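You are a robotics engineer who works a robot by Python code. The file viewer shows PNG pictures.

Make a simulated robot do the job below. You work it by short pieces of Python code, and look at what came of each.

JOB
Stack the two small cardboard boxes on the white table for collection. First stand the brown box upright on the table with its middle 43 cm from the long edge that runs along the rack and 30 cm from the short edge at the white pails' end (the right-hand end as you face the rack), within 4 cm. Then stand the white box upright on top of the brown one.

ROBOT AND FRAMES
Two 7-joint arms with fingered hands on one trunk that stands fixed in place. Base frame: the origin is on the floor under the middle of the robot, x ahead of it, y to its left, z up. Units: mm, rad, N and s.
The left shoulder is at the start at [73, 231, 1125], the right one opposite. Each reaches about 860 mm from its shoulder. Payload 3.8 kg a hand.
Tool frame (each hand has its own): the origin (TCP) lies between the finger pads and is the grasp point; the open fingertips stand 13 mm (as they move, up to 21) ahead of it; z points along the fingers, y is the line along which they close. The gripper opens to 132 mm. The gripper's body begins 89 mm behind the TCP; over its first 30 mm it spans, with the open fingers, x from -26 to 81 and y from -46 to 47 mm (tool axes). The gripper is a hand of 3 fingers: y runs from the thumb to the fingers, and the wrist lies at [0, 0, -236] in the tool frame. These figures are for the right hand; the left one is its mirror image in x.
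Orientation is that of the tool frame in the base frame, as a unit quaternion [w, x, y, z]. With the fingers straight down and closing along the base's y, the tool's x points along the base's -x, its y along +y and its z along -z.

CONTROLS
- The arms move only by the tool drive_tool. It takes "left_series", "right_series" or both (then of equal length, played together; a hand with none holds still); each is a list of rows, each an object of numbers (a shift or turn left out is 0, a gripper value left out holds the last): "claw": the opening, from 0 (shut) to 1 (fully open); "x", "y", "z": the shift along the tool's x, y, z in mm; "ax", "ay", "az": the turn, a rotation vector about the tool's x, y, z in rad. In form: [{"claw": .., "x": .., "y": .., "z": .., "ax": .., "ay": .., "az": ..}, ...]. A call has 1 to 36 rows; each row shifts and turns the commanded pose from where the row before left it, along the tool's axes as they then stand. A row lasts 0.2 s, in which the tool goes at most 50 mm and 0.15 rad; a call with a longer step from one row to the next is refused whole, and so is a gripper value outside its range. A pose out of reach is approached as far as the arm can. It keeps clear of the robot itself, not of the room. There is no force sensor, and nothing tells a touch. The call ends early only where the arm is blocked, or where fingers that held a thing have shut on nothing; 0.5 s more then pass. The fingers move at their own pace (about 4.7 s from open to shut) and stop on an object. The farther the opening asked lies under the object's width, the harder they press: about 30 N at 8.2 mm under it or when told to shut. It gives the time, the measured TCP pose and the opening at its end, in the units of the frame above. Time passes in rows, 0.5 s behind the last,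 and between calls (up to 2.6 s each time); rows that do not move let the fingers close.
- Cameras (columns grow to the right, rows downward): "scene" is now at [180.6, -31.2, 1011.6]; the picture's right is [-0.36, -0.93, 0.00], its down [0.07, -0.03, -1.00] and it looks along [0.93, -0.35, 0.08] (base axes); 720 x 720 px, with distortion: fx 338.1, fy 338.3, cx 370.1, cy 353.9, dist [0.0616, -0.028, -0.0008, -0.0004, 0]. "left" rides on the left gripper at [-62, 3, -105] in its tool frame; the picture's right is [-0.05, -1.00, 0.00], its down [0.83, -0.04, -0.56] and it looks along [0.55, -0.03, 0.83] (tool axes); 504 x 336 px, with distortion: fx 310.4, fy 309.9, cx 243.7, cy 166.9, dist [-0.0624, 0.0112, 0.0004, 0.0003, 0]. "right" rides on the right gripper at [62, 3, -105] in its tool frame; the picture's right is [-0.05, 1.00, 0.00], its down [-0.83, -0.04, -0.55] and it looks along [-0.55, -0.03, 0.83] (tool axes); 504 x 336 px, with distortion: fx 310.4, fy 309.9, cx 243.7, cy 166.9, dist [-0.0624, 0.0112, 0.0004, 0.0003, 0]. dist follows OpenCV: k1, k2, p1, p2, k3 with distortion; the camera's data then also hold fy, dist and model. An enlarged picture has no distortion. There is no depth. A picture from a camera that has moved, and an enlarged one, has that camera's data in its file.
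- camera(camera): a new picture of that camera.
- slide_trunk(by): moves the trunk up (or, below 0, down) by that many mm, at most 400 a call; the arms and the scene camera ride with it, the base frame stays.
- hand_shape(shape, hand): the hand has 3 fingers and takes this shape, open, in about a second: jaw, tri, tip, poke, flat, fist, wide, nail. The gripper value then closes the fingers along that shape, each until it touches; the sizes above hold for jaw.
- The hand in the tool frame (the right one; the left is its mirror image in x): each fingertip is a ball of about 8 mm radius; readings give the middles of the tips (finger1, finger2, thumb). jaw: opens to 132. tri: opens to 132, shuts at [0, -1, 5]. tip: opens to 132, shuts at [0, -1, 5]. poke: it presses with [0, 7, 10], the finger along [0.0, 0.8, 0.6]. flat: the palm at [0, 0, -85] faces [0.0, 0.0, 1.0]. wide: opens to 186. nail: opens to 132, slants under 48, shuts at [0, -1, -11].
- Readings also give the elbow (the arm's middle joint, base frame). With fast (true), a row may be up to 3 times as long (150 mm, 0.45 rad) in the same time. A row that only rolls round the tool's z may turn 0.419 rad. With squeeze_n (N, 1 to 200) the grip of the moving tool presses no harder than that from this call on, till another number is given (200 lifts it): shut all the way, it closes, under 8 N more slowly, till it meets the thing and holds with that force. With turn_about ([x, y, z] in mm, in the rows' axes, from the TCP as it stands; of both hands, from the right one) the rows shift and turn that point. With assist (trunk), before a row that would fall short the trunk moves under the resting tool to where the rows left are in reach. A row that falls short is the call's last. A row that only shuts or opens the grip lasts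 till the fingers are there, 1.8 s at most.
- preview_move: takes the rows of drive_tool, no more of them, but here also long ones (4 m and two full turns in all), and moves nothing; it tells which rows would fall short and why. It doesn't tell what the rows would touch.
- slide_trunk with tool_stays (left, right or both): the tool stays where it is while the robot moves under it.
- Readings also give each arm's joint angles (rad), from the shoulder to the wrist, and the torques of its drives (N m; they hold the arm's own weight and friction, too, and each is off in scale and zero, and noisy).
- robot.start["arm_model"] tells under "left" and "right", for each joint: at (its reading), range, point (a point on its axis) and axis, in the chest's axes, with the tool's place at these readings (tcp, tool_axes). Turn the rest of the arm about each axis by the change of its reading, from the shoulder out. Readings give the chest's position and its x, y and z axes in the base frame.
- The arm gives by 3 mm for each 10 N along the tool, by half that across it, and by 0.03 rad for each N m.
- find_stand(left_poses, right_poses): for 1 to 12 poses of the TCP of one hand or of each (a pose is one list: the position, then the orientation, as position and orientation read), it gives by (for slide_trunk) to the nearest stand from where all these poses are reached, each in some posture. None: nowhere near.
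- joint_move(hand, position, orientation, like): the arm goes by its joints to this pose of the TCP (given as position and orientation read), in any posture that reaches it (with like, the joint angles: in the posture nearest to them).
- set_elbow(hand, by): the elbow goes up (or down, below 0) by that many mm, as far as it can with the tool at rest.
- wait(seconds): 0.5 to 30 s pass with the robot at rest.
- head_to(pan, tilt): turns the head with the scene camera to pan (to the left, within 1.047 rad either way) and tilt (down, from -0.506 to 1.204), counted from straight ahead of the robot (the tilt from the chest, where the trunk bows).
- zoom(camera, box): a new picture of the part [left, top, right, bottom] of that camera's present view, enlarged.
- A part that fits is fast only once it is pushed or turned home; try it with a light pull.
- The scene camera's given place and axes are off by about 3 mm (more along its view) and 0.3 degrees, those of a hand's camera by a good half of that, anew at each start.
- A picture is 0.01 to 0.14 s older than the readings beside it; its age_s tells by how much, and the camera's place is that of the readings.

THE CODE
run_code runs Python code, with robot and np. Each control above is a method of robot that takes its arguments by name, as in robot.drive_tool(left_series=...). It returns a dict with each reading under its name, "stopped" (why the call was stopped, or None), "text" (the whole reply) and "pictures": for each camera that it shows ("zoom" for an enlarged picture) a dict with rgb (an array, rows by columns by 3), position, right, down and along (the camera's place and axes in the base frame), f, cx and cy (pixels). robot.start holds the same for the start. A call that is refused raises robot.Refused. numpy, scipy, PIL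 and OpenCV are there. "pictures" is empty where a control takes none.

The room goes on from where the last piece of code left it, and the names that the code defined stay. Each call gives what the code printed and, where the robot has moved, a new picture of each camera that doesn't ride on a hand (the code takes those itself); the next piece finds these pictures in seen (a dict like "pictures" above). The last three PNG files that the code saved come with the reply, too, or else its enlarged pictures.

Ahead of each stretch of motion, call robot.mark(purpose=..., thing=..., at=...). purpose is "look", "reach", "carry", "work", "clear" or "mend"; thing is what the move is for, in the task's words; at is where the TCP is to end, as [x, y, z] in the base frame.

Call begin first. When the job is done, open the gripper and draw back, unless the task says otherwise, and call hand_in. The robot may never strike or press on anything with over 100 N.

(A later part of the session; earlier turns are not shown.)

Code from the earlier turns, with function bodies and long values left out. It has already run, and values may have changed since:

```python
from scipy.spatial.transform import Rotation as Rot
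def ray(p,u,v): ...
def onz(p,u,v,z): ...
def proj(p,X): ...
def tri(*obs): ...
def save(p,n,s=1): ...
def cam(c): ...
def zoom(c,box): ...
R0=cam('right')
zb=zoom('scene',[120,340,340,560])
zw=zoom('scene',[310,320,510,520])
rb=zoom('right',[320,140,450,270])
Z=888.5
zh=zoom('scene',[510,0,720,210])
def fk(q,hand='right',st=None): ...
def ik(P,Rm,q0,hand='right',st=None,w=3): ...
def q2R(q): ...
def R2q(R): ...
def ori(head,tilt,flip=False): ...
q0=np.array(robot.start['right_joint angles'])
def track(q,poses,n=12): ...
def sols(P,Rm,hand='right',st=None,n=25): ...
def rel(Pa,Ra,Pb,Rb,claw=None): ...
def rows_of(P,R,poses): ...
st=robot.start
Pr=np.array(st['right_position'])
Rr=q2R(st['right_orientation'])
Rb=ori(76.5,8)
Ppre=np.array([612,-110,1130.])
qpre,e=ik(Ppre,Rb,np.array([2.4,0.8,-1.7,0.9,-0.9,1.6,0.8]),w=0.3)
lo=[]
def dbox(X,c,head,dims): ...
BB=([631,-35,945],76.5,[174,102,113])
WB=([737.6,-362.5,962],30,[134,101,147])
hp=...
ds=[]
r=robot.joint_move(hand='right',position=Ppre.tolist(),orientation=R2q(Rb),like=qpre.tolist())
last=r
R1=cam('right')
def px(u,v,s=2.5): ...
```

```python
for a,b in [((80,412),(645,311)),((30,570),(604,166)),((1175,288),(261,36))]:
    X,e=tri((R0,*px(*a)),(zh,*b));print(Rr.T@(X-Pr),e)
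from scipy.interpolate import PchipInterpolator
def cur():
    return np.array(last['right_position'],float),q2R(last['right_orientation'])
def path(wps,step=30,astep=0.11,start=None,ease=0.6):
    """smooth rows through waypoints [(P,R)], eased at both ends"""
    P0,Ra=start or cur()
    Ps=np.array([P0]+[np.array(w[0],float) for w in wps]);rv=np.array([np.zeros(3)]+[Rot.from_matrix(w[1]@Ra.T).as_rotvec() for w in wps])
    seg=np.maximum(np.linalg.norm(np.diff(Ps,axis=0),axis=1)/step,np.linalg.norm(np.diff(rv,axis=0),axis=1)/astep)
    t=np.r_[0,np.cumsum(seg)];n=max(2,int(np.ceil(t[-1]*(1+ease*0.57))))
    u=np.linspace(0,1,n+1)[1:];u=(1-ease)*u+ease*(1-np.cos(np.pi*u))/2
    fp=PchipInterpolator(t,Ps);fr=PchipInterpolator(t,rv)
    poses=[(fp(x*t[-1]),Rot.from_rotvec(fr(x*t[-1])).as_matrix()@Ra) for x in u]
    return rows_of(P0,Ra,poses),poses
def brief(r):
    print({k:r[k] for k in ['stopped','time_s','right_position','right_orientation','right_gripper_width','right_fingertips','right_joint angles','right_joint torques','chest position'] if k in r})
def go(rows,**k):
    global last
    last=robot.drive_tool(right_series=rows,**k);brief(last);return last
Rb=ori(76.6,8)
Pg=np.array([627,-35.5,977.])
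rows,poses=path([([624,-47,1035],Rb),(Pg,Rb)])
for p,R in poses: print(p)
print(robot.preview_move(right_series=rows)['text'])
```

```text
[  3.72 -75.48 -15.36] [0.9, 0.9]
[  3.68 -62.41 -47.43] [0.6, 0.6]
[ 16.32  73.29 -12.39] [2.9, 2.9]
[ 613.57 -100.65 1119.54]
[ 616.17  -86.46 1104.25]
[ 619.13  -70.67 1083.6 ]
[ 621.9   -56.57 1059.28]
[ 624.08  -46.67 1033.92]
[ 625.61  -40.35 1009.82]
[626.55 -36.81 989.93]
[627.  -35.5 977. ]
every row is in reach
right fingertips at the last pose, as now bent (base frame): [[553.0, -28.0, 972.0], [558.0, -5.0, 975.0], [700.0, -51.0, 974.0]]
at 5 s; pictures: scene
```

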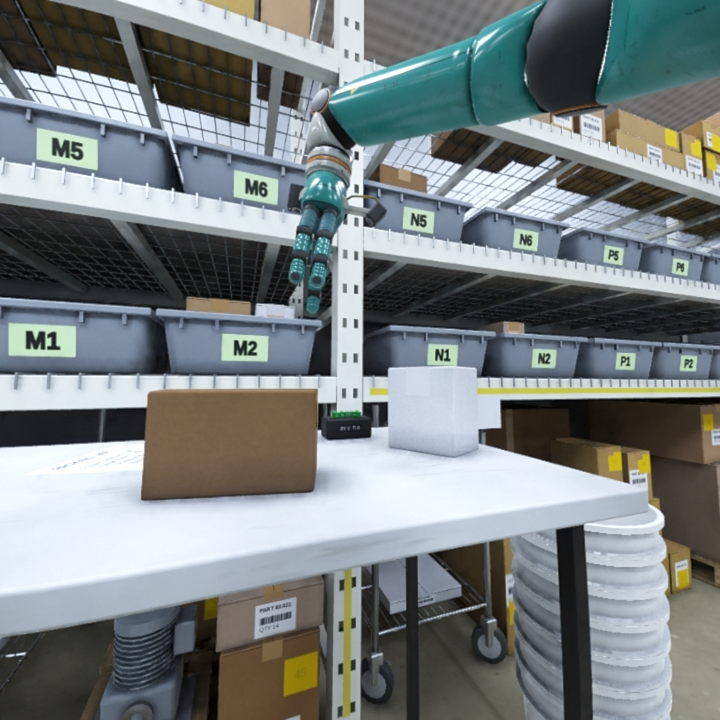

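```python
Pg=np.array([627,-35.5,986.])
rows,poses=path([([624.5,-46,1040],Rb),(Pg,Rb)])
robot.mark(purpose='reach',thing='brown box',at=Pg.tolist())
go(rows+[dict(claw=0.68)],squeeze_n=30)
R2=cam('right');save(R2,'R2.png',2)
z2=zoom('scene',[110,280,350,520]);save(z2,'z2.png')
```

```text
{'stopped': None, 'time_s': 8.2, 'right_position': [626.5, -33.1, 987.7], 'right_orientation': [0.054, -0.618, 0.783, 0.044], 'right_gripper_width': 95.0, 'right_fingertips': [[12.5, 53.7, 6.1], [-12.6, 54.7, 6.1], [-0.3, -57.0, 4.6]], 'right_joint angles': [2.306, 0.648, -1.728, 0.977, -1.009, 1.408, 0.981], 'right_joint torques': [19.52, 3.37, 4.98, -3.05, 0.17, 0.13, 0.0], 'chest position': [34.8, -0.5, 1099.9]}
at 8 s; pictures: scene, R2.png, z2.png
```

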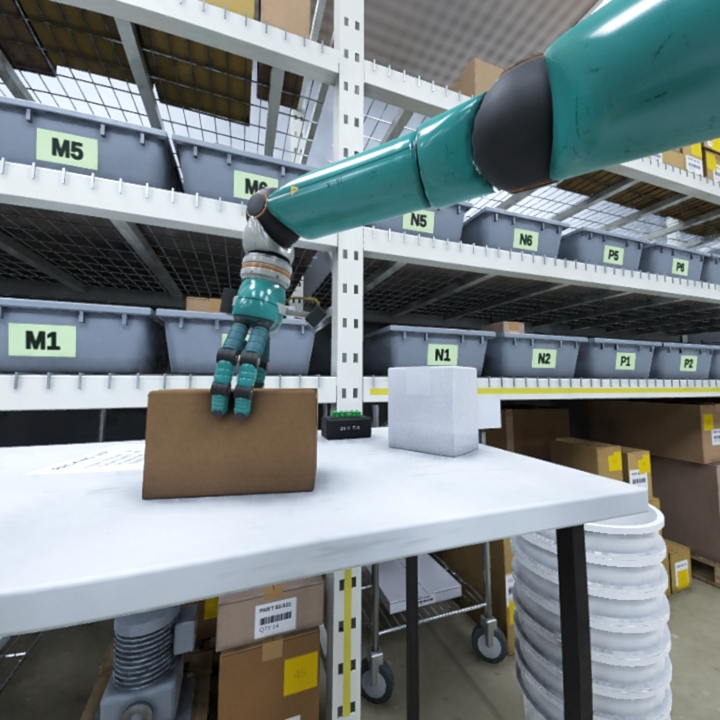

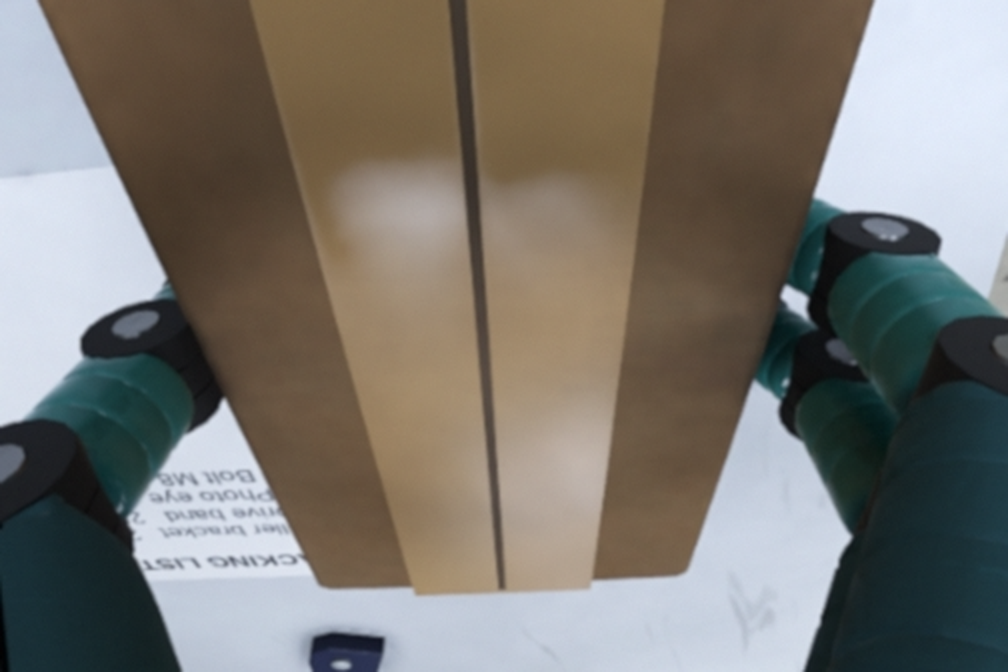

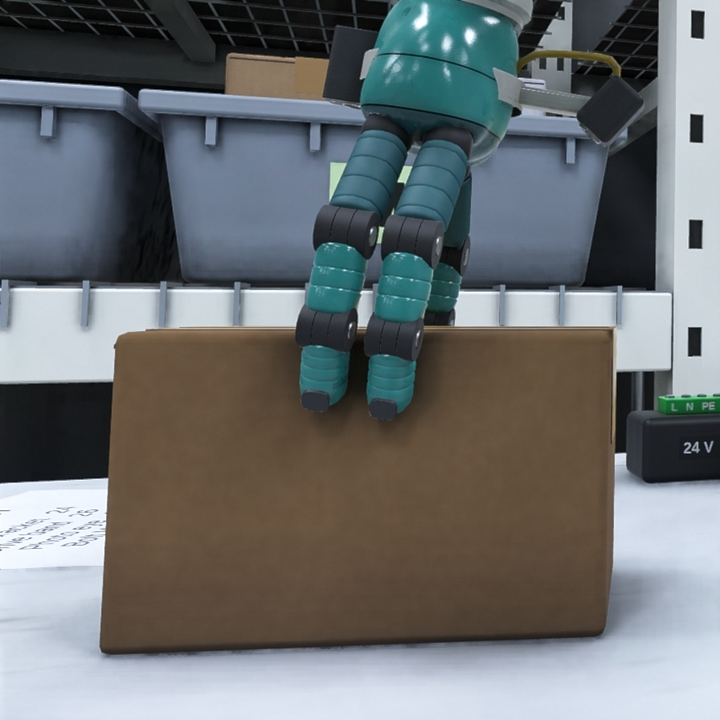

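```python
Pgb,Rgb=cur()
Ptb=Pgb+np.array([608-627,-181+35.5,0])
robot.mark(purpose='carry',thing='brown box',at=Ptb.tolist())
rows,poses=path([(Pgb+[0,0,15],Rgb),(Pgb+[-2,-12,32],Rgb)],step=14)
go(rows)
R3=cam('right');save(R3,'R3.png',2)
z3=zoom('scene',[110,280,350,520]);save(z3,'z3.png')
```

```text
{'stopped': None, 'time_s': 9.4, 'right_position': [626.4, -45.1, 1019.5], 'right_orientation': [0.054, -0.618, 0.783, 0.044], 'right_gripper_width': 94.0, 'right_fingertips': [[11.7, 54.1, 4.5], [-12.6, 53.8, 4.7], [0.3, -58.8, 4.0]], 'right_joint angles': [2.344, 0.675, -1.712, 0.958, -0.997, 1.471, 0.958], 'right_joint torques': [22.49, 4.85, 5.74, -3.27, 0.11, -0.24, 0.08], 'chest position': [34.9, -0.5, 1099.9]}
at 9 s; pictures: scene, R3.png, z3.png
```

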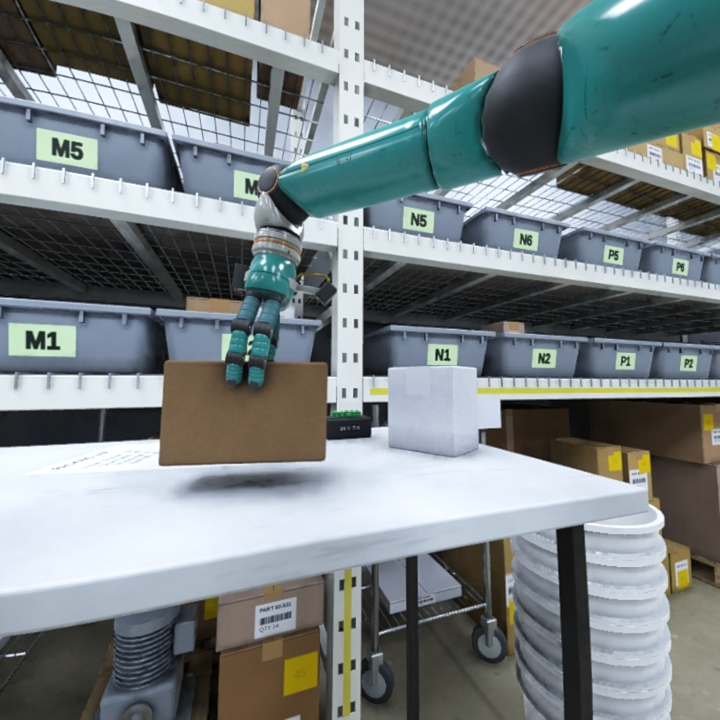

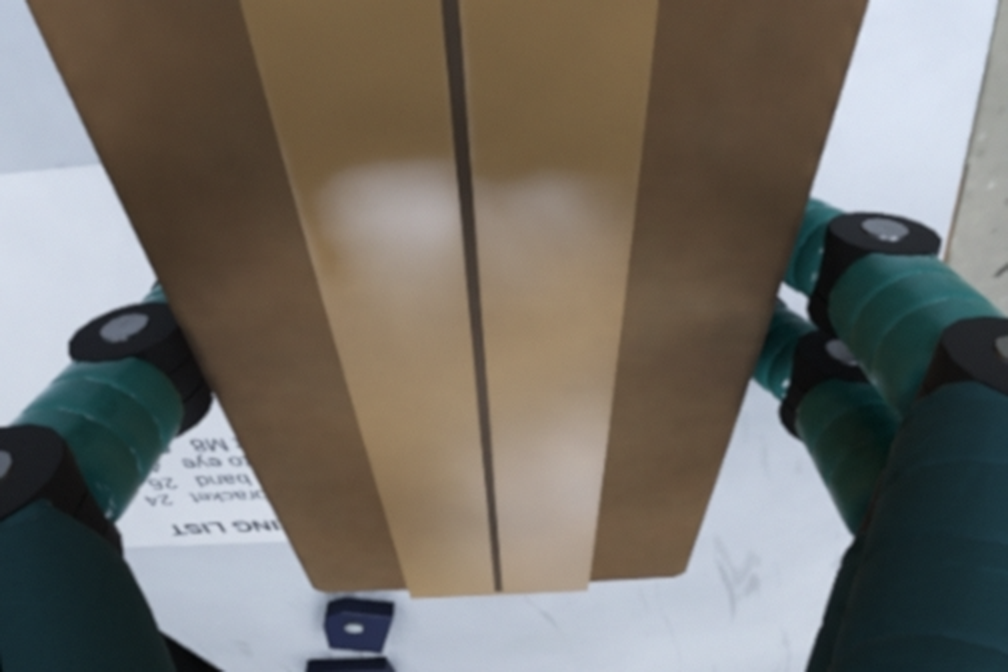

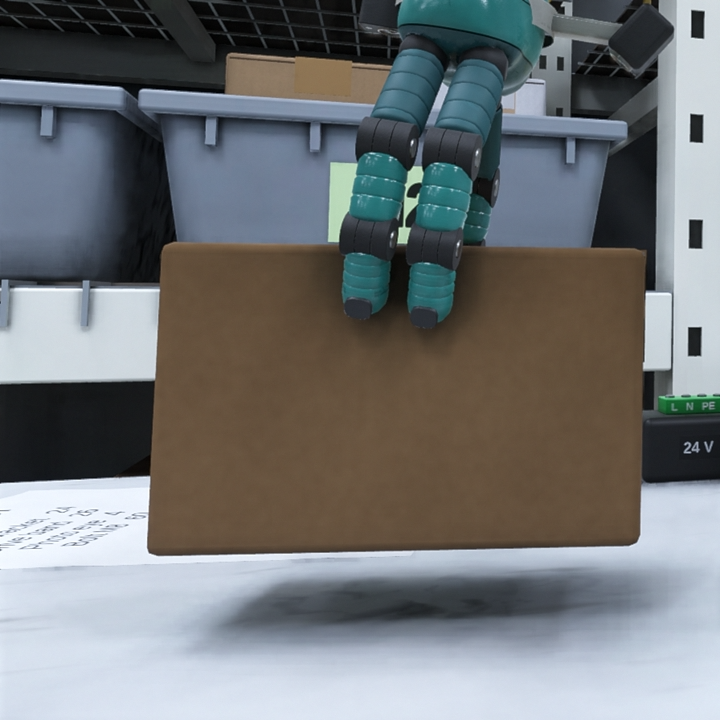

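```python
Pc,Rc=cur()
Ptb=Pgb+np.array([608-627,-181+35.5,-1.0])
rows,poses=path([(Ptb+[3,22,32],Rc),(Ptb+[0,0,14],Rc),(Ptb,Rc)],step=24,ease=0.8)
pv=robot.preview_move(right_series=rows)['text'];print(pv)
assert 'every row' in pv
robot.mark(purpose='carry',thing='brown box',at=Ptb.tolist())
go(rows)
R4=cam('right');save(R4,'R4.png',2)
z4=zoom('scene',[250,290,490,530]);save(z4,'z4.png')
```

```text
every row is in reach
right fingertips at the last pose, as now bent (base frame): [[551.0, -178.0, 980.0], [557.0, -155.0, 983.0], [664.0, -193.0, 982.0]]
{'stopped': 'stopped in row 4 (right hand): the held thing left the tool; the commanded pose is now the measured one', 'time_s': 10.5, 'right_position': [618.3, -97.5, 1018.3], 'right_orientation': [0.056, -0.619, 0.782, 0.044], 'right_gripper_width': 84.9, 'right_fingertips': [[11.7, 50.9, 6.7], [-11.8, 50.0, 5.9], [-0.1, -52.8, 4.2]], 'right_joint angles': [2.335, 0.829, -1.716, 1.107, -1.016, 1.452, 0.946], 'right_joint torques': [19.49, 2.2, 5.47, -3.08, 0.1, -0.05, 0.0], 'chest position': [34.6, -0.9, 1099.9]}
at 10 s; pictures: scene, R4.png, z4.png
```

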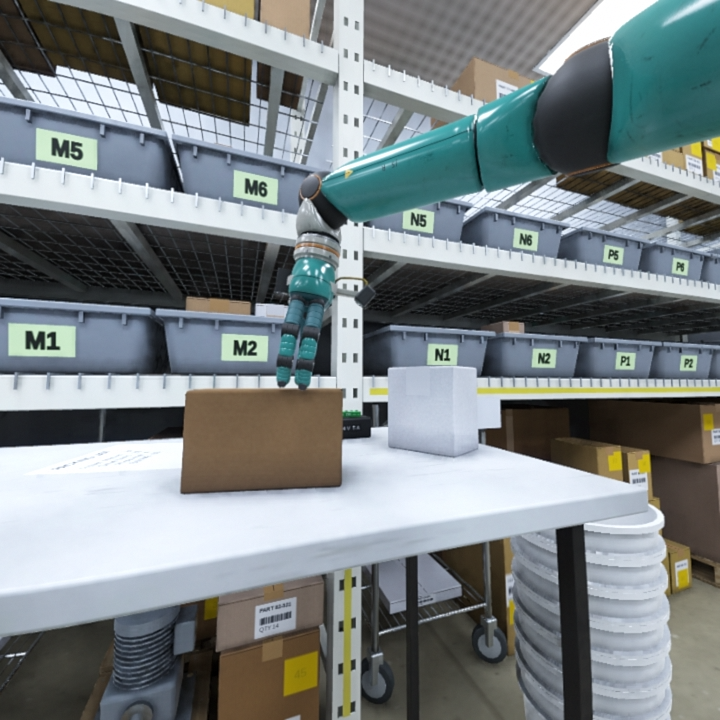

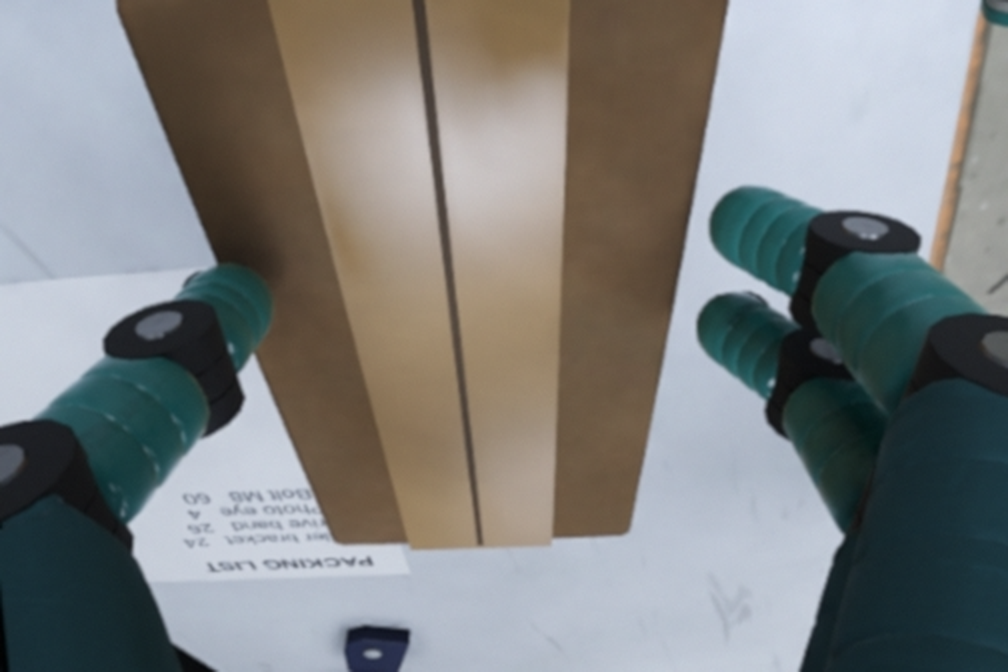

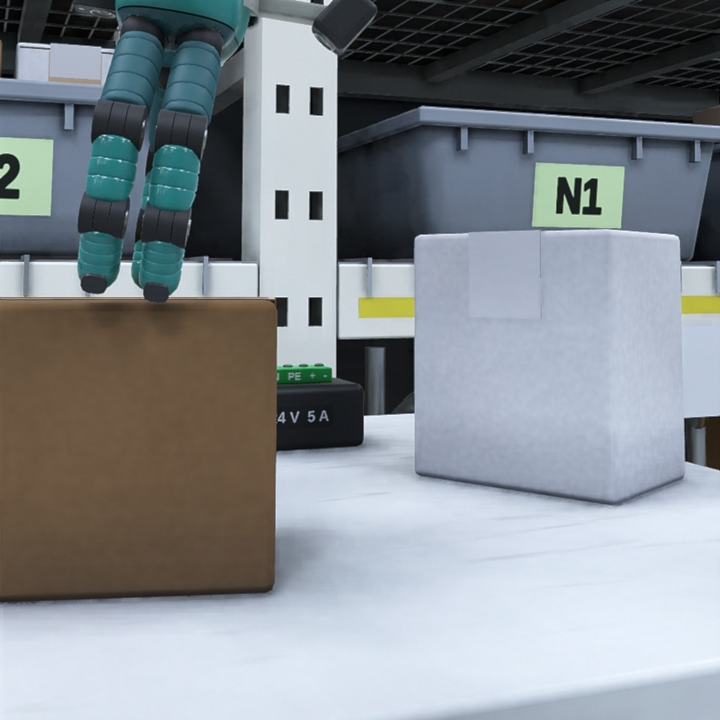

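```python
print(last['text'])
def toolray(p,u,v):
    # ray in the tool frame through the hand camera
    o,r=ray(p,u,v);Rc_=np.array([p['right'],p['down'],p['along']]);c=Rc_@r
    R0c=np.array([R0['right'],R0['down'],R0['along']])
    return Rr.T@(np.array(R0['position'])-Pr), Rr.T@R0c.T@c
def onx(p,u,v,x):
    o,r=toolray(p,u,v);return o+r*(x-o[0])/r[0]
for nm,p,s_,pts in [('open',R1,2.5,[(80,410,9),(30,570,9),(1175,288,21),(1262,432,21)]),('grip',R2,2,[(136,323,9),(-5,465,9),(885,229,21),(1020,350,21)]),('lift',R3,2,[(123,327,9),(-18,468,9),(885,230,21),(1020,350,21)]),('empty',R4,2,[(158,324,9),(-5,465,9),(865,227,21),(1010,348,21)])]:
    print(nm,[onx(p,*px(u,v,s_),x) for u,v,x in pts])
for nm,p,pts,zt in [('R2',R2,[(40,0),(320,588),(689,573),(873,0)],1002),('R3',R3,[(28,0),(312,591),(686,574),(868,0)],1033),('R4',R4,[(118,10),(335,544),(630,534),(728,0)],1002)]:
    C=np.array([onz(p,*px(u,v,2),zt) for u,v in pts]);d=C[1]-C[0]+C[2]-C[3];d/=np.linalg.norm(d);n=np.array([d[1],-d[0],0])
    print(nm,C,np.degrees(np.arctan2(d[1],d[0])),(C[0]-C[3])@n,(C[1]-C[2])@n,'centre',(C[1]+C[2])/2-d*86.5)
za=zoom('right',[0,100,200,300]);save(za,'za.png',2)
zf=zoom('right',[320,70,504,260]);save(zf,'zf.png',2)
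z5=zoom('scene',[160,300,370,510]);save(z5,'z5.png')
```

```text
time_s: 10.5
left_position: [368.5, 46.0, 1289.8]
left_orientation: [0.0, 0.0, 1.0, 0.0]
left_gripper_width: 131.8
left_shape: jaw
left_fingertips: [[-12.4, 73.9, 5.1], [11.8, 73.8, 4.6], [-0.3, -75.0, 4.5]]
left_joint angles: [2.882, 0.85, -1.475, 1.283, -0.723, 2.009, -0.337]
left_joint torques: [12.0, 1.75, 5.19, -4.96, -0.11, -0.05, -0.12]
left_elbow: [263.0, 287.3, 1378.6]
right_position: [618.3, -97.5, 1018.3]
right_orientation: [0.056, -0.619, 0.782, 0.044]
right_gripper_width: 84.9
right_shape: jaw
right_fingertips: [[11.7, 50.9, 6.7], [-11.8, 50.0, 5.9], [-0.1, -52.8, 4.2]]
right_joint angles: [2.335, 0.829, -1.716, 1.107, -1.016, 1.452, 0.946]
right_joint torques: [19.49, 2.2, 5.47, -3.08, 0.1, -0.05, 0.0]
right_elbow: [371.9, -306.1, 1240.3]
right joints allow a turn about the tool's z of: [2.269, -4.014]
trunk travel left (down, up): [-399.0, 83.0]
chest position: [34.6, -0.9, 1099.9]
chest axes: [[0.9138, 0.0003, -0.4062], [-0.0001, 1.0, 0.0004], [0.4062, -0.0004, 0.9138]]
head pan, tilt: [-0.363, -0.079]
stopped in row 4 (right hand): the held thing left the tool; the commanded pose is now the measured one
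open [array([  9.  , -69.76, -22.04]), array([  9.  , -57.06, -52.33]), array([ 21. ,  67.7, -24.3]), array([ 21.  ,  57.73, -53.24])]
grip [array([  9.  , -57.29, -21.51]), array([  9.  , -60.  , -53.85]), array([ 21.  ,  59.99, -23.27]), array([ 21.  ,  58.29, -54.13])]
lift [array([  9.  , -59.  , -22.59]), array([  9.  , -61.42, -54.32]), array([ 21.  ,  59.81, -23.59]), array([ 21.  ,  58.29, -54.11])]
empty [array([  9.  , -53.16, -22.13]), array([  9.  , -59.99, -53.84]), array([ 21.  ,  57.42, -22.37]), array([ 21.  ,  57.46, -53.71])]
R2 [[ 662.04 -104.95 1002.  ]
 [ 697.49   42.38 1002.  ]
 [ 596.49   65.22 1002.  ]
 [ 563.74  -75.55 1002.  ]] 76.68180010761627 102.4316714913374 103.54816890059824 centre [ 627.06  -30.37 1002.  ]
R3 [[ 664.18 -118.15 1033.  ]
 [ 701.07   29.96 1033.  ]
 [ 598.37   51.73 1033.  ]
 [ 565.34  -88.44 1033.  ]] 76.3666505318397 103.05452294511397 104.93549880137131 centre [ 629.33  -43.22 1033.  ]
R4 [[ 663.89 -162.4  1002.  ]
 [ 704.03    5.46 1002.  ]
 [ 603.88   29.24 1002.  ]
 [ 565.23 -134.17 1002.  ]] 76.62051479848216 102.5134171030646 102.94308863459544 centre [ 633.94  -66.8  1002.  ]
at 10 s; pictures: za.png, zf.png, z5.png
```

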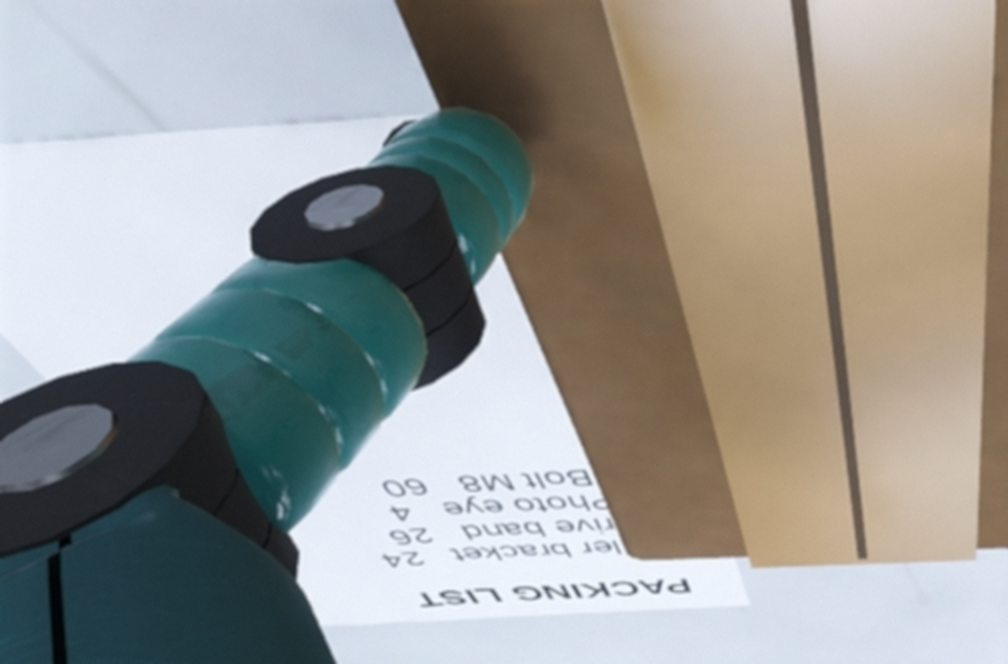

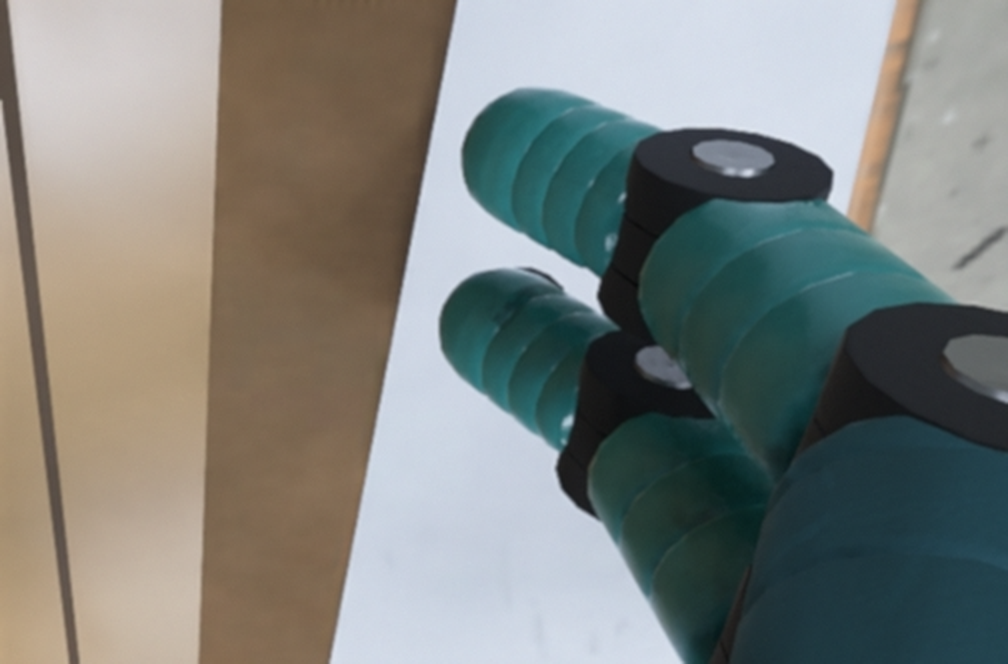

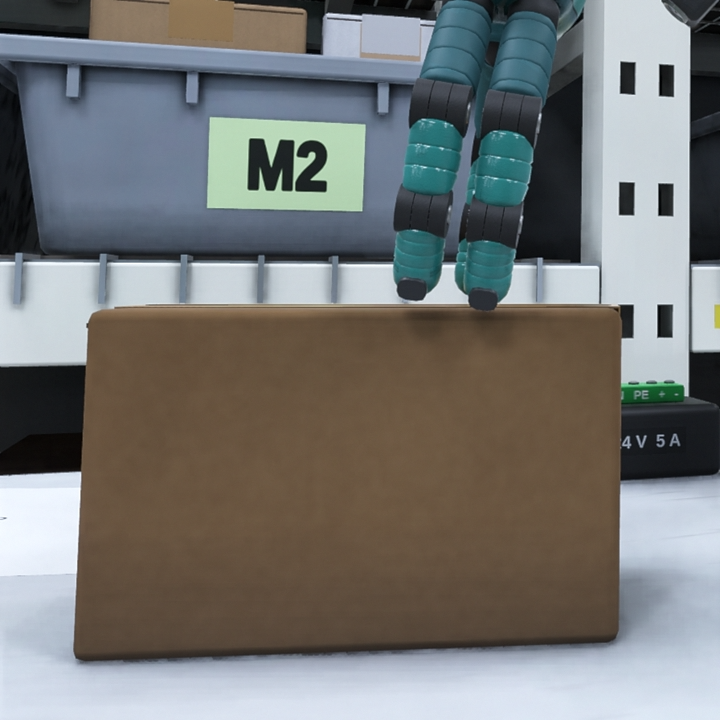

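```python
Cb=np.array([633.9,-66.7])
Pg=np.array([Cb[0]-0.3,Cb[1],969.])
robot.mark(purpose='mend',thing='brown box',at=Pg.tolist())
Pc,Rc=cur()
top=np.array([Pg[0],Pg[1],1024.])
pts=[Pc+[0,0,5],Pc+(top-Pc)*0.15+[0,0,8],Pc+(top-Pc)*0.4+[0,0,8],Pc+(top-Pc)*0.68+[0,0,7],Pc+(top-Pc)*0.9+[0,0,4],top]+[np.r_[Pg[:2],z_] for z_ in (1017,1008,997,985,975,969)]
rows=rows_of(Pc,Rc,[(p,Rb,1.0) for p in pts])
go(rows,squeeze_n=200)
R5=cam('right');save(R5,'R5.png',2)
if last['stopped'] is None and np.linalg.norm(cur()[0]-Pg)<4:
    go([dict(claw=0.0)])
    R6=cam('right');save(R6,'R6.png',2)
z6=zoom('scene',[160,300,370,510]);save(z6,'z6.png')
```

```text
{'stopped': None, 'time_s': 13.3, 'right_position': [633.7, -67.6, 968.5], 'right_orientation': [0.054, -0.618, 0.783, 0.043], 'right_gripper_width': 131.9, 'right_fingertips': [[11.8, 73.6, 5.0], [-11.8, 73.8, 5.3], [-0.4, -74.8, 3.6]], 'right_joint angles': [2.258, 0.719, -1.716, 1.026, -1.047, 1.388, 0.949], 'right_joint torques': [19.76, 4.07, 5.21, -2.5, 0.07, -0.17, 0.03], 'chest position': [34.7, -0.5, 1099.9]}
{'stopped': None, 'time_s': 15.6, 'right_position': [633.9, -67.6, 968.7], 'right_orientation': [0.053, -0.619, 0.782, 0.045], 'right_gripper_width': 95.1, 'right_fingertips': [[11.8, 54.4, 5.9], [-12.5, 54.6, 5.9], [0.0, -55.9, 5.6]], 'right_joint angles': [2.257, 0.717, -1.716, 1.021, -1.045, 1.391, 0.946], 'right_joint torques': [19.99, 3.31, 5.19, -2.31, 0.2, 0.0, 0.05], 'chest position': [34.8, -0.5, 1099.9]}
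at 16 s; pictures: scene, R5.png, R6.png, z6.png
```

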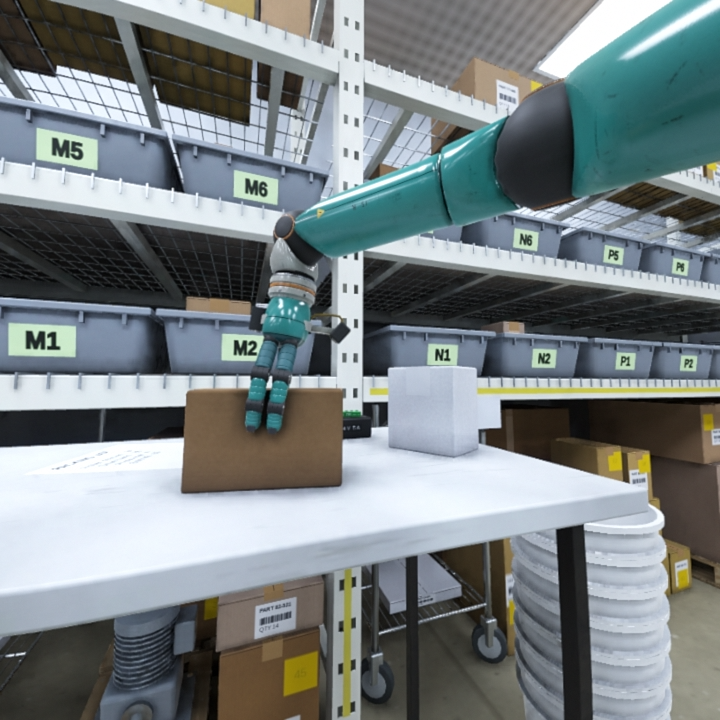

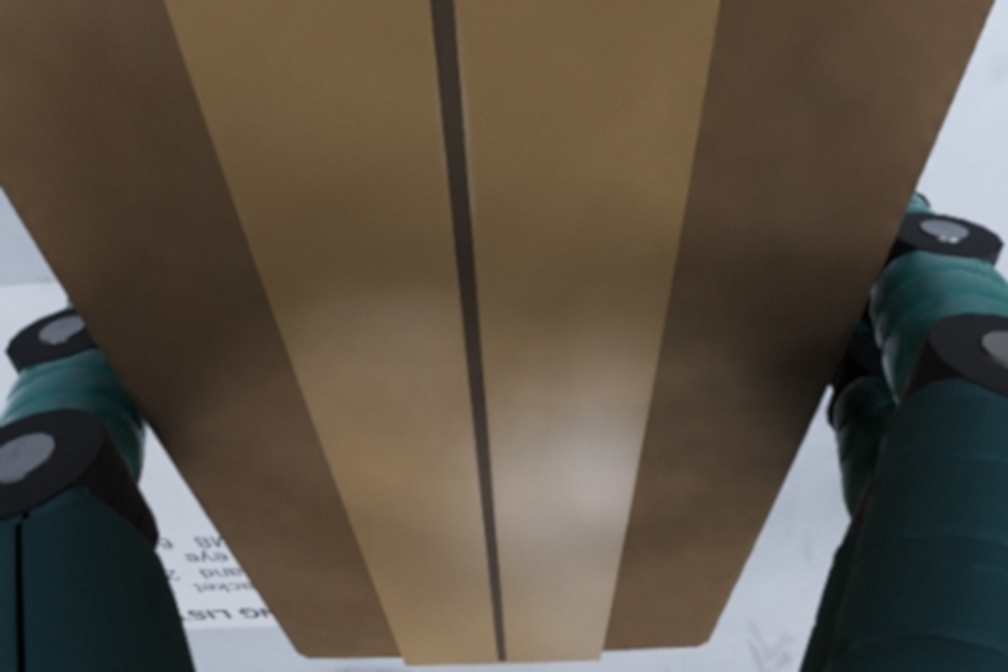

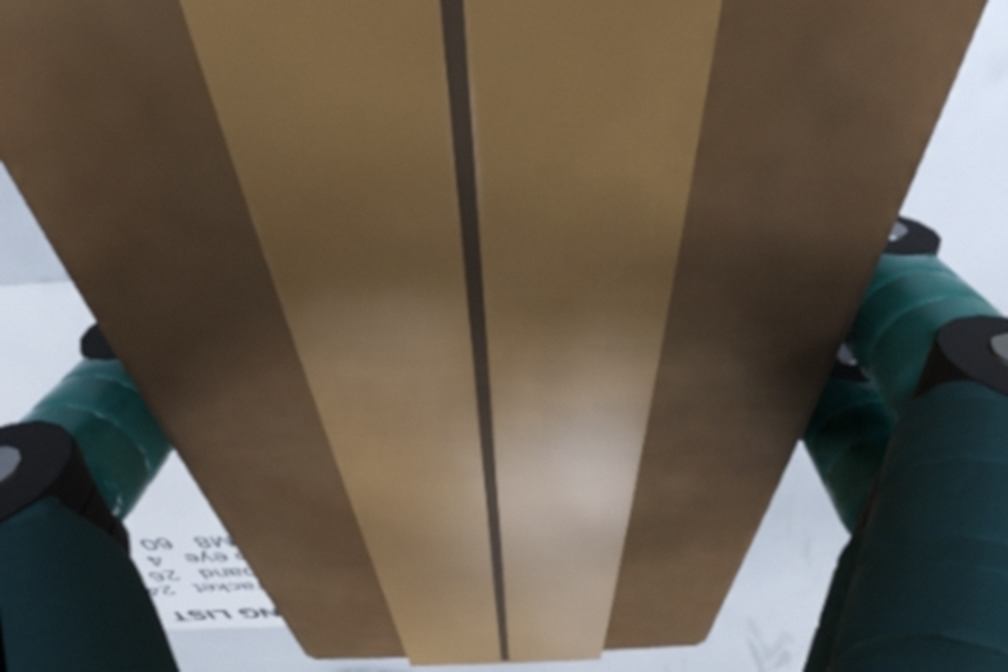

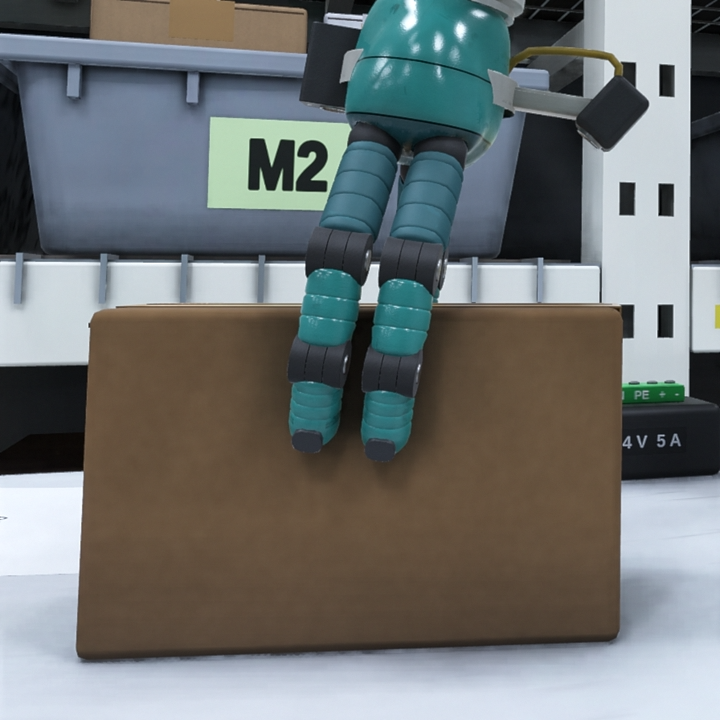

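```python
Pgb,Rgb=cur()
Ptb=Pgb+np.r_[np.array([608,-181])-Cb,0]
robot.mark(purpose='carry',thing='brown box',at=Ptb.tolist())
rows,poses=path([(Pgb+[0,0,10],Rgb),(Pgb+[-4,-18,17],Rgb),(Ptb+[2,10,17],Rgb),(Ptb+[0,0,11],Rgb)],step=18,ease=0.8)
print(len(rows))
go(rows)
R7=cam('right');save(R7,'R7.png',2)
z7=zoom('scene',[260,300,470,510]);save(z7,'z7.png')
```

```text
11
{'stopped': None, 'time_s': 18.1, 'right_position': [607.5, -180.1, 980.6], 'right_orientation': [0.055, -0.618, 0.783, 0.043], 'right_gripper_width': 93.8, 'right_fingertips': [[12.5, 54.0, 6.9], [-12.5, 54.6, 5.9], [0.0, -55.9, 5.6]], 'right_joint angles': [2.281, 1.047, -1.752, 1.3, -1.059, 1.379, 0.885], 'right_joint torques': [19.9, 2.6, 7.0, -2.96, 0.14, -0.23, 0.04], 'chest position': [34.0, -1.5, 1098.8]}
at 18 s; pictures: scene, R7.png, z7.png
```

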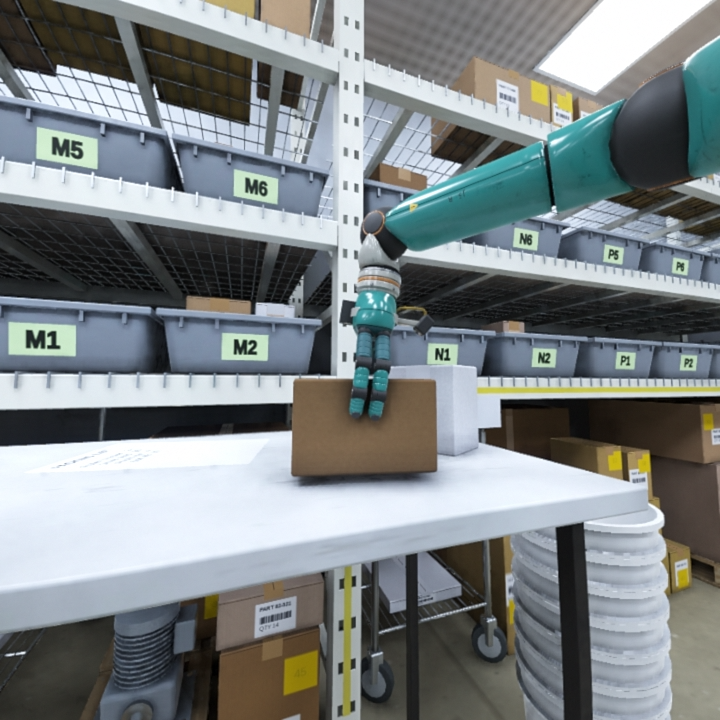

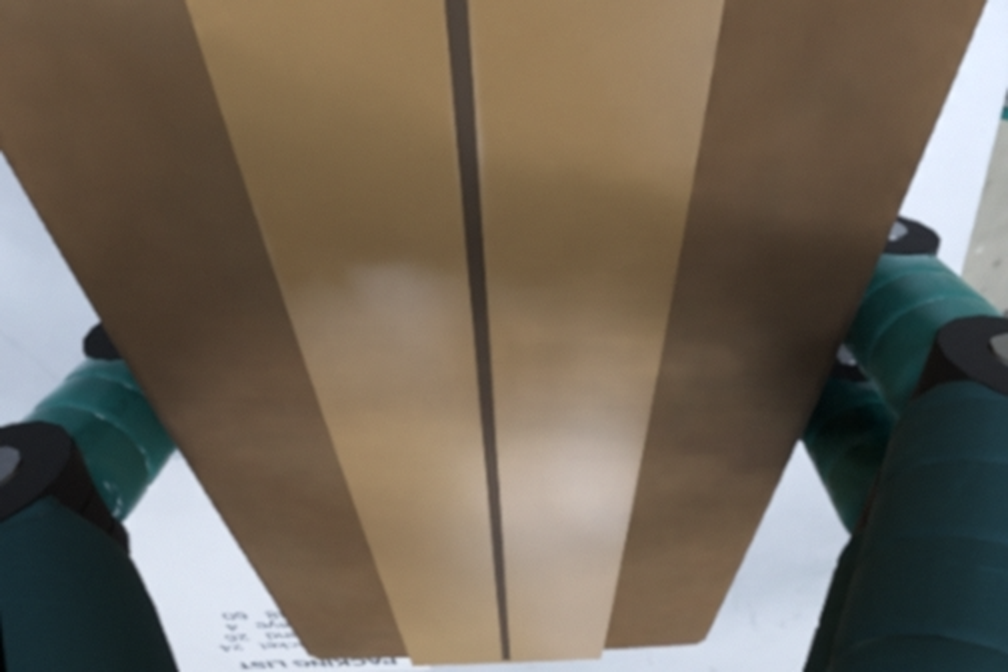

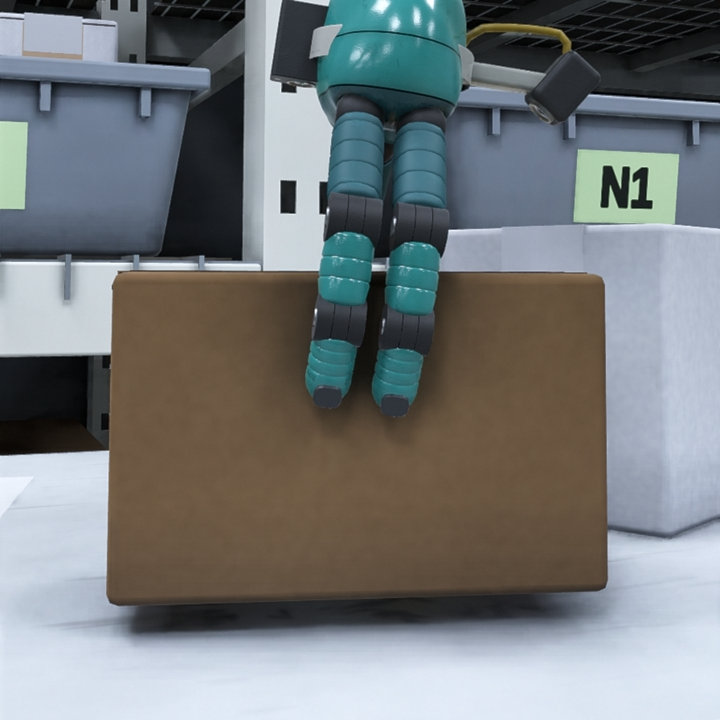

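```python
Pc,Rc=cur()
robot.mark(purpose='carry',thing='brown box',at=Ptb.tolist())
dz=Pgb[2]-0.5-Pc[2]
go(rows_of(Pc,Rc,[(Pc+[0,0,dz*f],Rc) for f in (0.4,0.8,1.0)]))
assert last['stopped'] is None
Pc,Rc=cur()
robot.mark(purpose='clear',thing='brown box',at=[608,-190,1060])
go([dict(claw=1.0)])
assert last['right_gripper_width']>125
Rw=ori(30,25)
Ppw=np.array([673,-400,1125.])
rows,poses=path([(Pc+[-1,-4,60],Rc),([618,-235,1100],ori(66,12)),(Ppw,Rw)],step=32,astep=0.11)
pv=robot.preview_move(right_series=rows)['text'];print(pv)
BB=([608,-181,945],76.6,[174,102,113])
print([[round(min(dbox(p+R@t,*B) for t in hp)-9) for B in (BB,WB)] for p,R in poses])
assert 'every row' in pv
robot.mark(purpose='reach',thing='white box',at=Ppw.tolist())
go(rows)
R8=cam('right');save(R8,'R8.png',2.5)
z8=zoom('scene',[280,300,490,510]);save(z8,'z8.png')
```

```text
{'stopped': None, 'time_s': 19.0, 'right_position': [608.6, -181.4, 968.8], 'right_orientation': [0.055, -0.618, 0.783, 0.044], 'right_gripper_width': 93.5, 'right_fingertips': [[12.5, 54.0, 6.9], [-12.5, 54.6, 5.9], [0.0, -55.9, 5.6]], 'right_joint angles': [2.26, 1.045, -1.754, 1.304, -1.066, 1.36, 0.885], 'right_joint torques': [17.15, 1.37, 5.95, -2.49, 0.23, -0.04, -0.01], 'chest position': [33.6, -1.4, 1099.0]}
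{'stopped': None, 'time_s': 20.4, 'right_position': [608.3, -180.7, 966.2], 'right_orientation': [0.054, -0.618, 0.783, 0.043], 'right_gripper_width': 131.1, 'right_fingertips': [[11.8, 74.1, 4.5], [-12.2, 73.8, 5.2], [-0.2, -75.0, 3.9]], 'right_joint angles': [2.258, 1.045, -1.756, 1.309, -1.07, 1.354, 0.887], 'right_joint torques': [18.45, 2.51, 5.95, -2.67, 0.08, -0.12, 0.04], 'chest position': [33.8, -1.4, 1098.8]}
every row is in reach
right fingertips at the last pose, as now bent (base frame): [[627.0, -340.0, 1117.0], [646.0, -329.0, 1127.0], [710.0, -464.0, 1123.0]]
[[14, 66], [14, 72], [14, 81], [26, 94], [48, 96], [71, 85], [83, 74], [90, 67], [95, 67], [99, 71], [103, 74], [108, 76], [113, 77], [118, 78], [121, 75]]
{'stopped': None, 'time_s': 23.9, 'right_position': [673.4, -400.6, 1126.1], 'right_orientation': [0.21, -0.253, 0.943, 0.056], 'right_gripper_width': 131.4, 'right_fingertips': [[11.8, 74.1, 4.5], [-12.2, 73.8, 5.2], [-0.2, -75.0, 3.9]], 'right_joint angles': [2.365, 1.26, -1.719, 0.784, -1.04, 1.471, 1.08], 'right_joint torques': [15.7, -0.99, 4.46, -2.12, 0.17, -0.28, 0.0], 'chest position': [33.8, 0.4, 1098.7]}
at 24 s; pictures: scene, R8.png, z8.png
```

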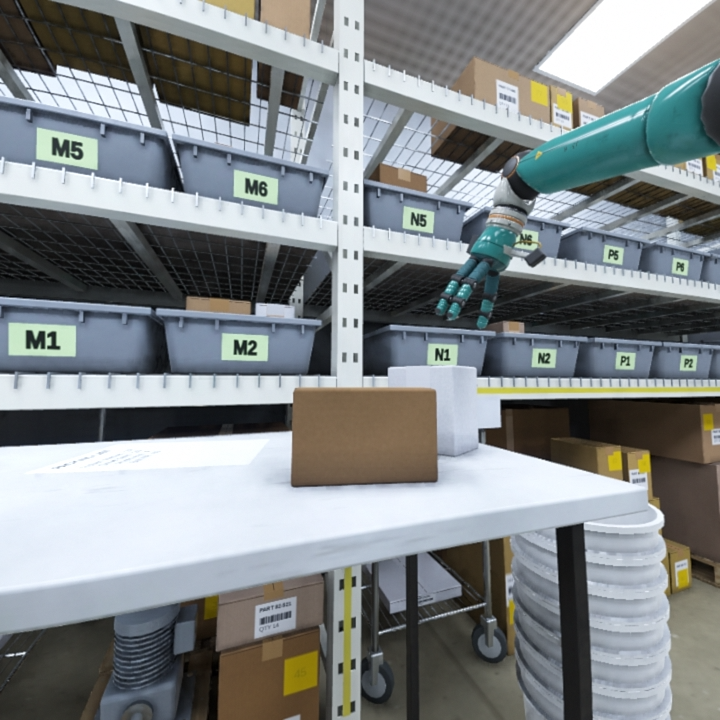

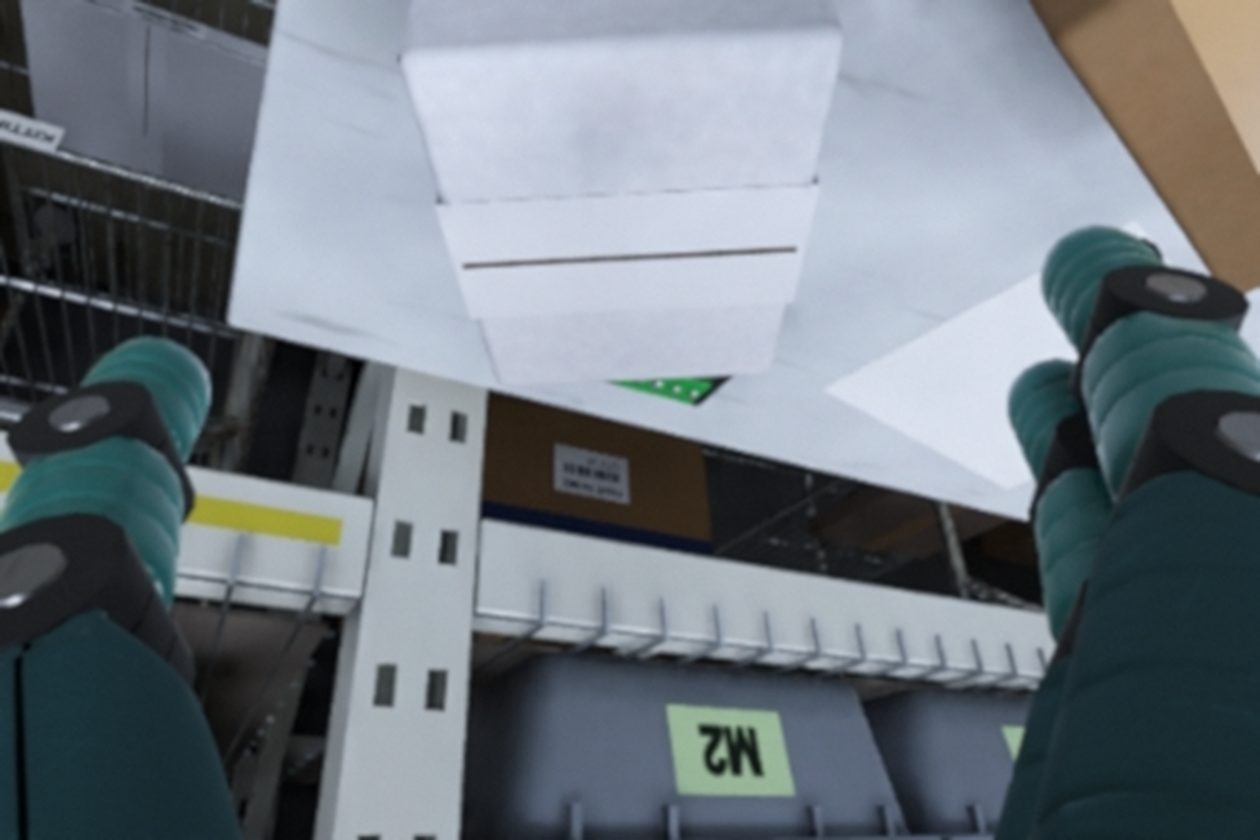

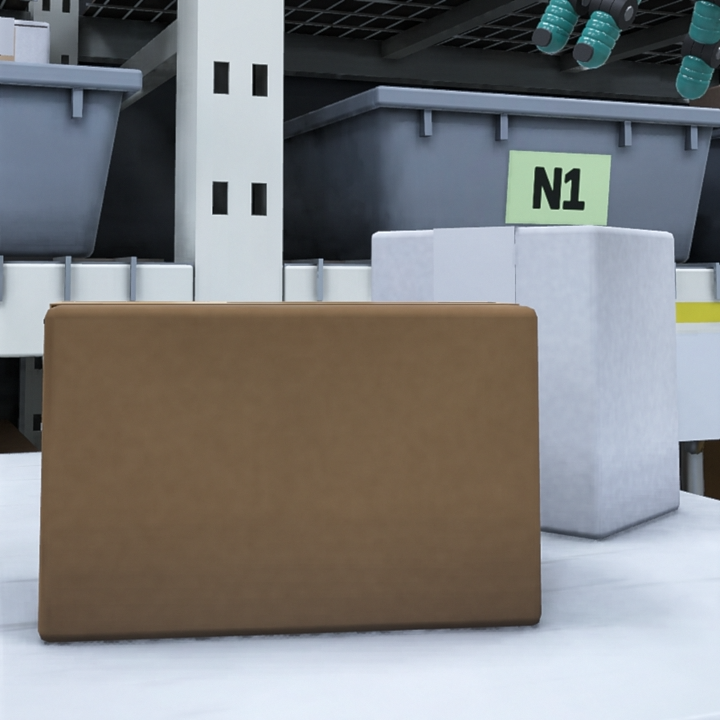

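```python
print(tri((R8,*px(843,29)),(zw,520,169)),tri((R8,*px(400,53)),(zw,601,176)),tri((R8,*px(772,371)),(zw,284,175)))
for zt in (1035,1038):
    C=np.array([onz(R8,*px(u,v),zt) for u,v in [(843,27),(772,371),(498,385),(400,51)]])
    print(C,C.mean(0),np.linalg.norm(C-np.roll(C,1,0),axis=1))
    d=C[1]-C[0]+C[2]-C[3];print(np.degrees(np.arctan2(d[1],d[0])))
    a,b=[onz(R8,*px(u,v),zt) for u,v in [(463,266),(797,249)]];print('seam',(a+b)/2,np.degrees(np.arctan2(*(b-a)[1::-1]))-90)
print('rear corner',onz(R8,*px(228,323),Z),onz(R8,*px(277,2),Z),onz(R8,*px(1025,519),Z))
print('brown far edge',[onz(R8,*px(u,v),1002) for u,v in [(1062,45),(1228,295)]])
print('brown front',[onz(z8,u,v,889.5) for u,v in [(39,642),(541,625)]], 'earlier',[onz(z5,u,v,889.5) for u,v in [(74,660),(619,641)]])
```

```text
(array([ 647.3, -353. , 1035. ]), [1.1, 1.1]) (array([ 698.8, -438.7, 1034. ]), [0.0, 0.0]) (array([ 761. , -287.3, 1036.4]), [2.1, 2.1])
[[ 647.72 -352.2  1035.  ]
 [ 764.85 -283.   1035.  ]
 [ 816.94 -370.83 1035.  ]
 [ 697.6  -438.88 1035.  ]] [ 731.78 -361.23 1035.  ] [100.   136.05 102.11 137.38]
30.132778823404987
seam [ 734.74 -359.57 1035.  ] 30.2013094598465
[[ 646.55 -353.97 1038.  ]
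 [ 761.52 -286.04 1038.  ]
 [ 812.63 -372.25 1038.  ]
 [ 695.51 -439.04 1038.  ]] [ 729.05 -362.83 1038.  ] [ 98.15 133.53 100.22 134.83]
30.132778823404994
seam [ 731.96 -361.2  1038.  ] 30.2013094598465
rear corner [1033.19 -481.49  888.5 ] [ 799.39 -482.38  888.5 ] [1029.4   270.65  888.5 ]
brown far edge [array([ 635.57, -274.28, 1002.  ]), array([ 674.82, -112.79, 1002.  ])]
brown front [array([584.35, -88.78, 889.5 ]), array([ 541.5 , -254.82,  889.5 ])] earlier [array([612.81,  23.71, 889.5 ]), array([ 569.61, -144.44,  889.5 ])]
at 24 s; pictures: none, as the robot has not moved
```

```python
Cw=np.array([733.5,-360.7]);Rw=ori(30.2,25)
Pg=np.array([Cw[0]+0.8,Cw[1]+0.5,1004.5])
rows,poses=path([(Pg-Rw[:,2]*62,Rw),(Pg,Rw)],step=26,ease=0.8)
pv=robot.preview_move(right_series=rows)['text'];print(pv)
assert 'every row' in pv
robot.mark(purpose='reach',thing='white box',at=Pg.tolist())
go(rows)
R9=cam('right');save(R9,'R9.png',2)
if last['stopped'] is None and np.linalg.norm(cur()[0]-Pg)<4:
    go([dict(claw=0.0)])
    R10=cam('right');save(R10,'R10.png',2)
z10=zoom('scene',[350,290,530,470]);save(z10,'z10.png')
```

```text
every row is in reach
right fingertips at the last pose, as now bent (base frame): [[688.0, -300.0, 995.0], [707.0, -289.0, 1005.0], [771.0, -424.0, 1001.0]]
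{'stopped': None, 'time_s': 25.7, 'right_position': [733.9, -357.7, 1004.6], 'right_orientation': [0.209, -0.253, 0.943, 0.056], 'right_gripper_width': 131.4, 'right_fingertips': [[11.8, 74.1, 4.5], [-12.2, 73.8, 5.2], [-0.2, -75.0, 3.9]], 'right_joint angles': [2.136, 1.089, -1.737, 0.709, -0.976, 1.23, 1.059], 'right_joint torques': [19.06, 3.03, 4.38, -2.15, 0.18, -0.46, 0.08], 'chest position': [34.1, -0.0, 1099.5]}
{'stopped': None, 'time_s': 28.4, 'right_position': [733.0, -359.5, 1004.6], 'right_orientation': [0.209, -0.253, 0.943, 0.056], 'right_gripper_width': 91.7, 'right_fingertips': [[12.2, 53.4, 5.8], [-12.0, 54.1, 5.9], [-0.4, -55.1, 3.4]], 'right_joint angles': [2.136, 1.091, -1.737, 0.707, -0.974, 1.23, 1.059], 'right_joint torques': [19.1, 2.09, 4.57, -1.93, 0.35, -0.26, 0.05], 'chest position': [34.1, -0.0, 1099.5]}
at 28 s; pictures: scene, R9.png, R10.png, z10.png
```

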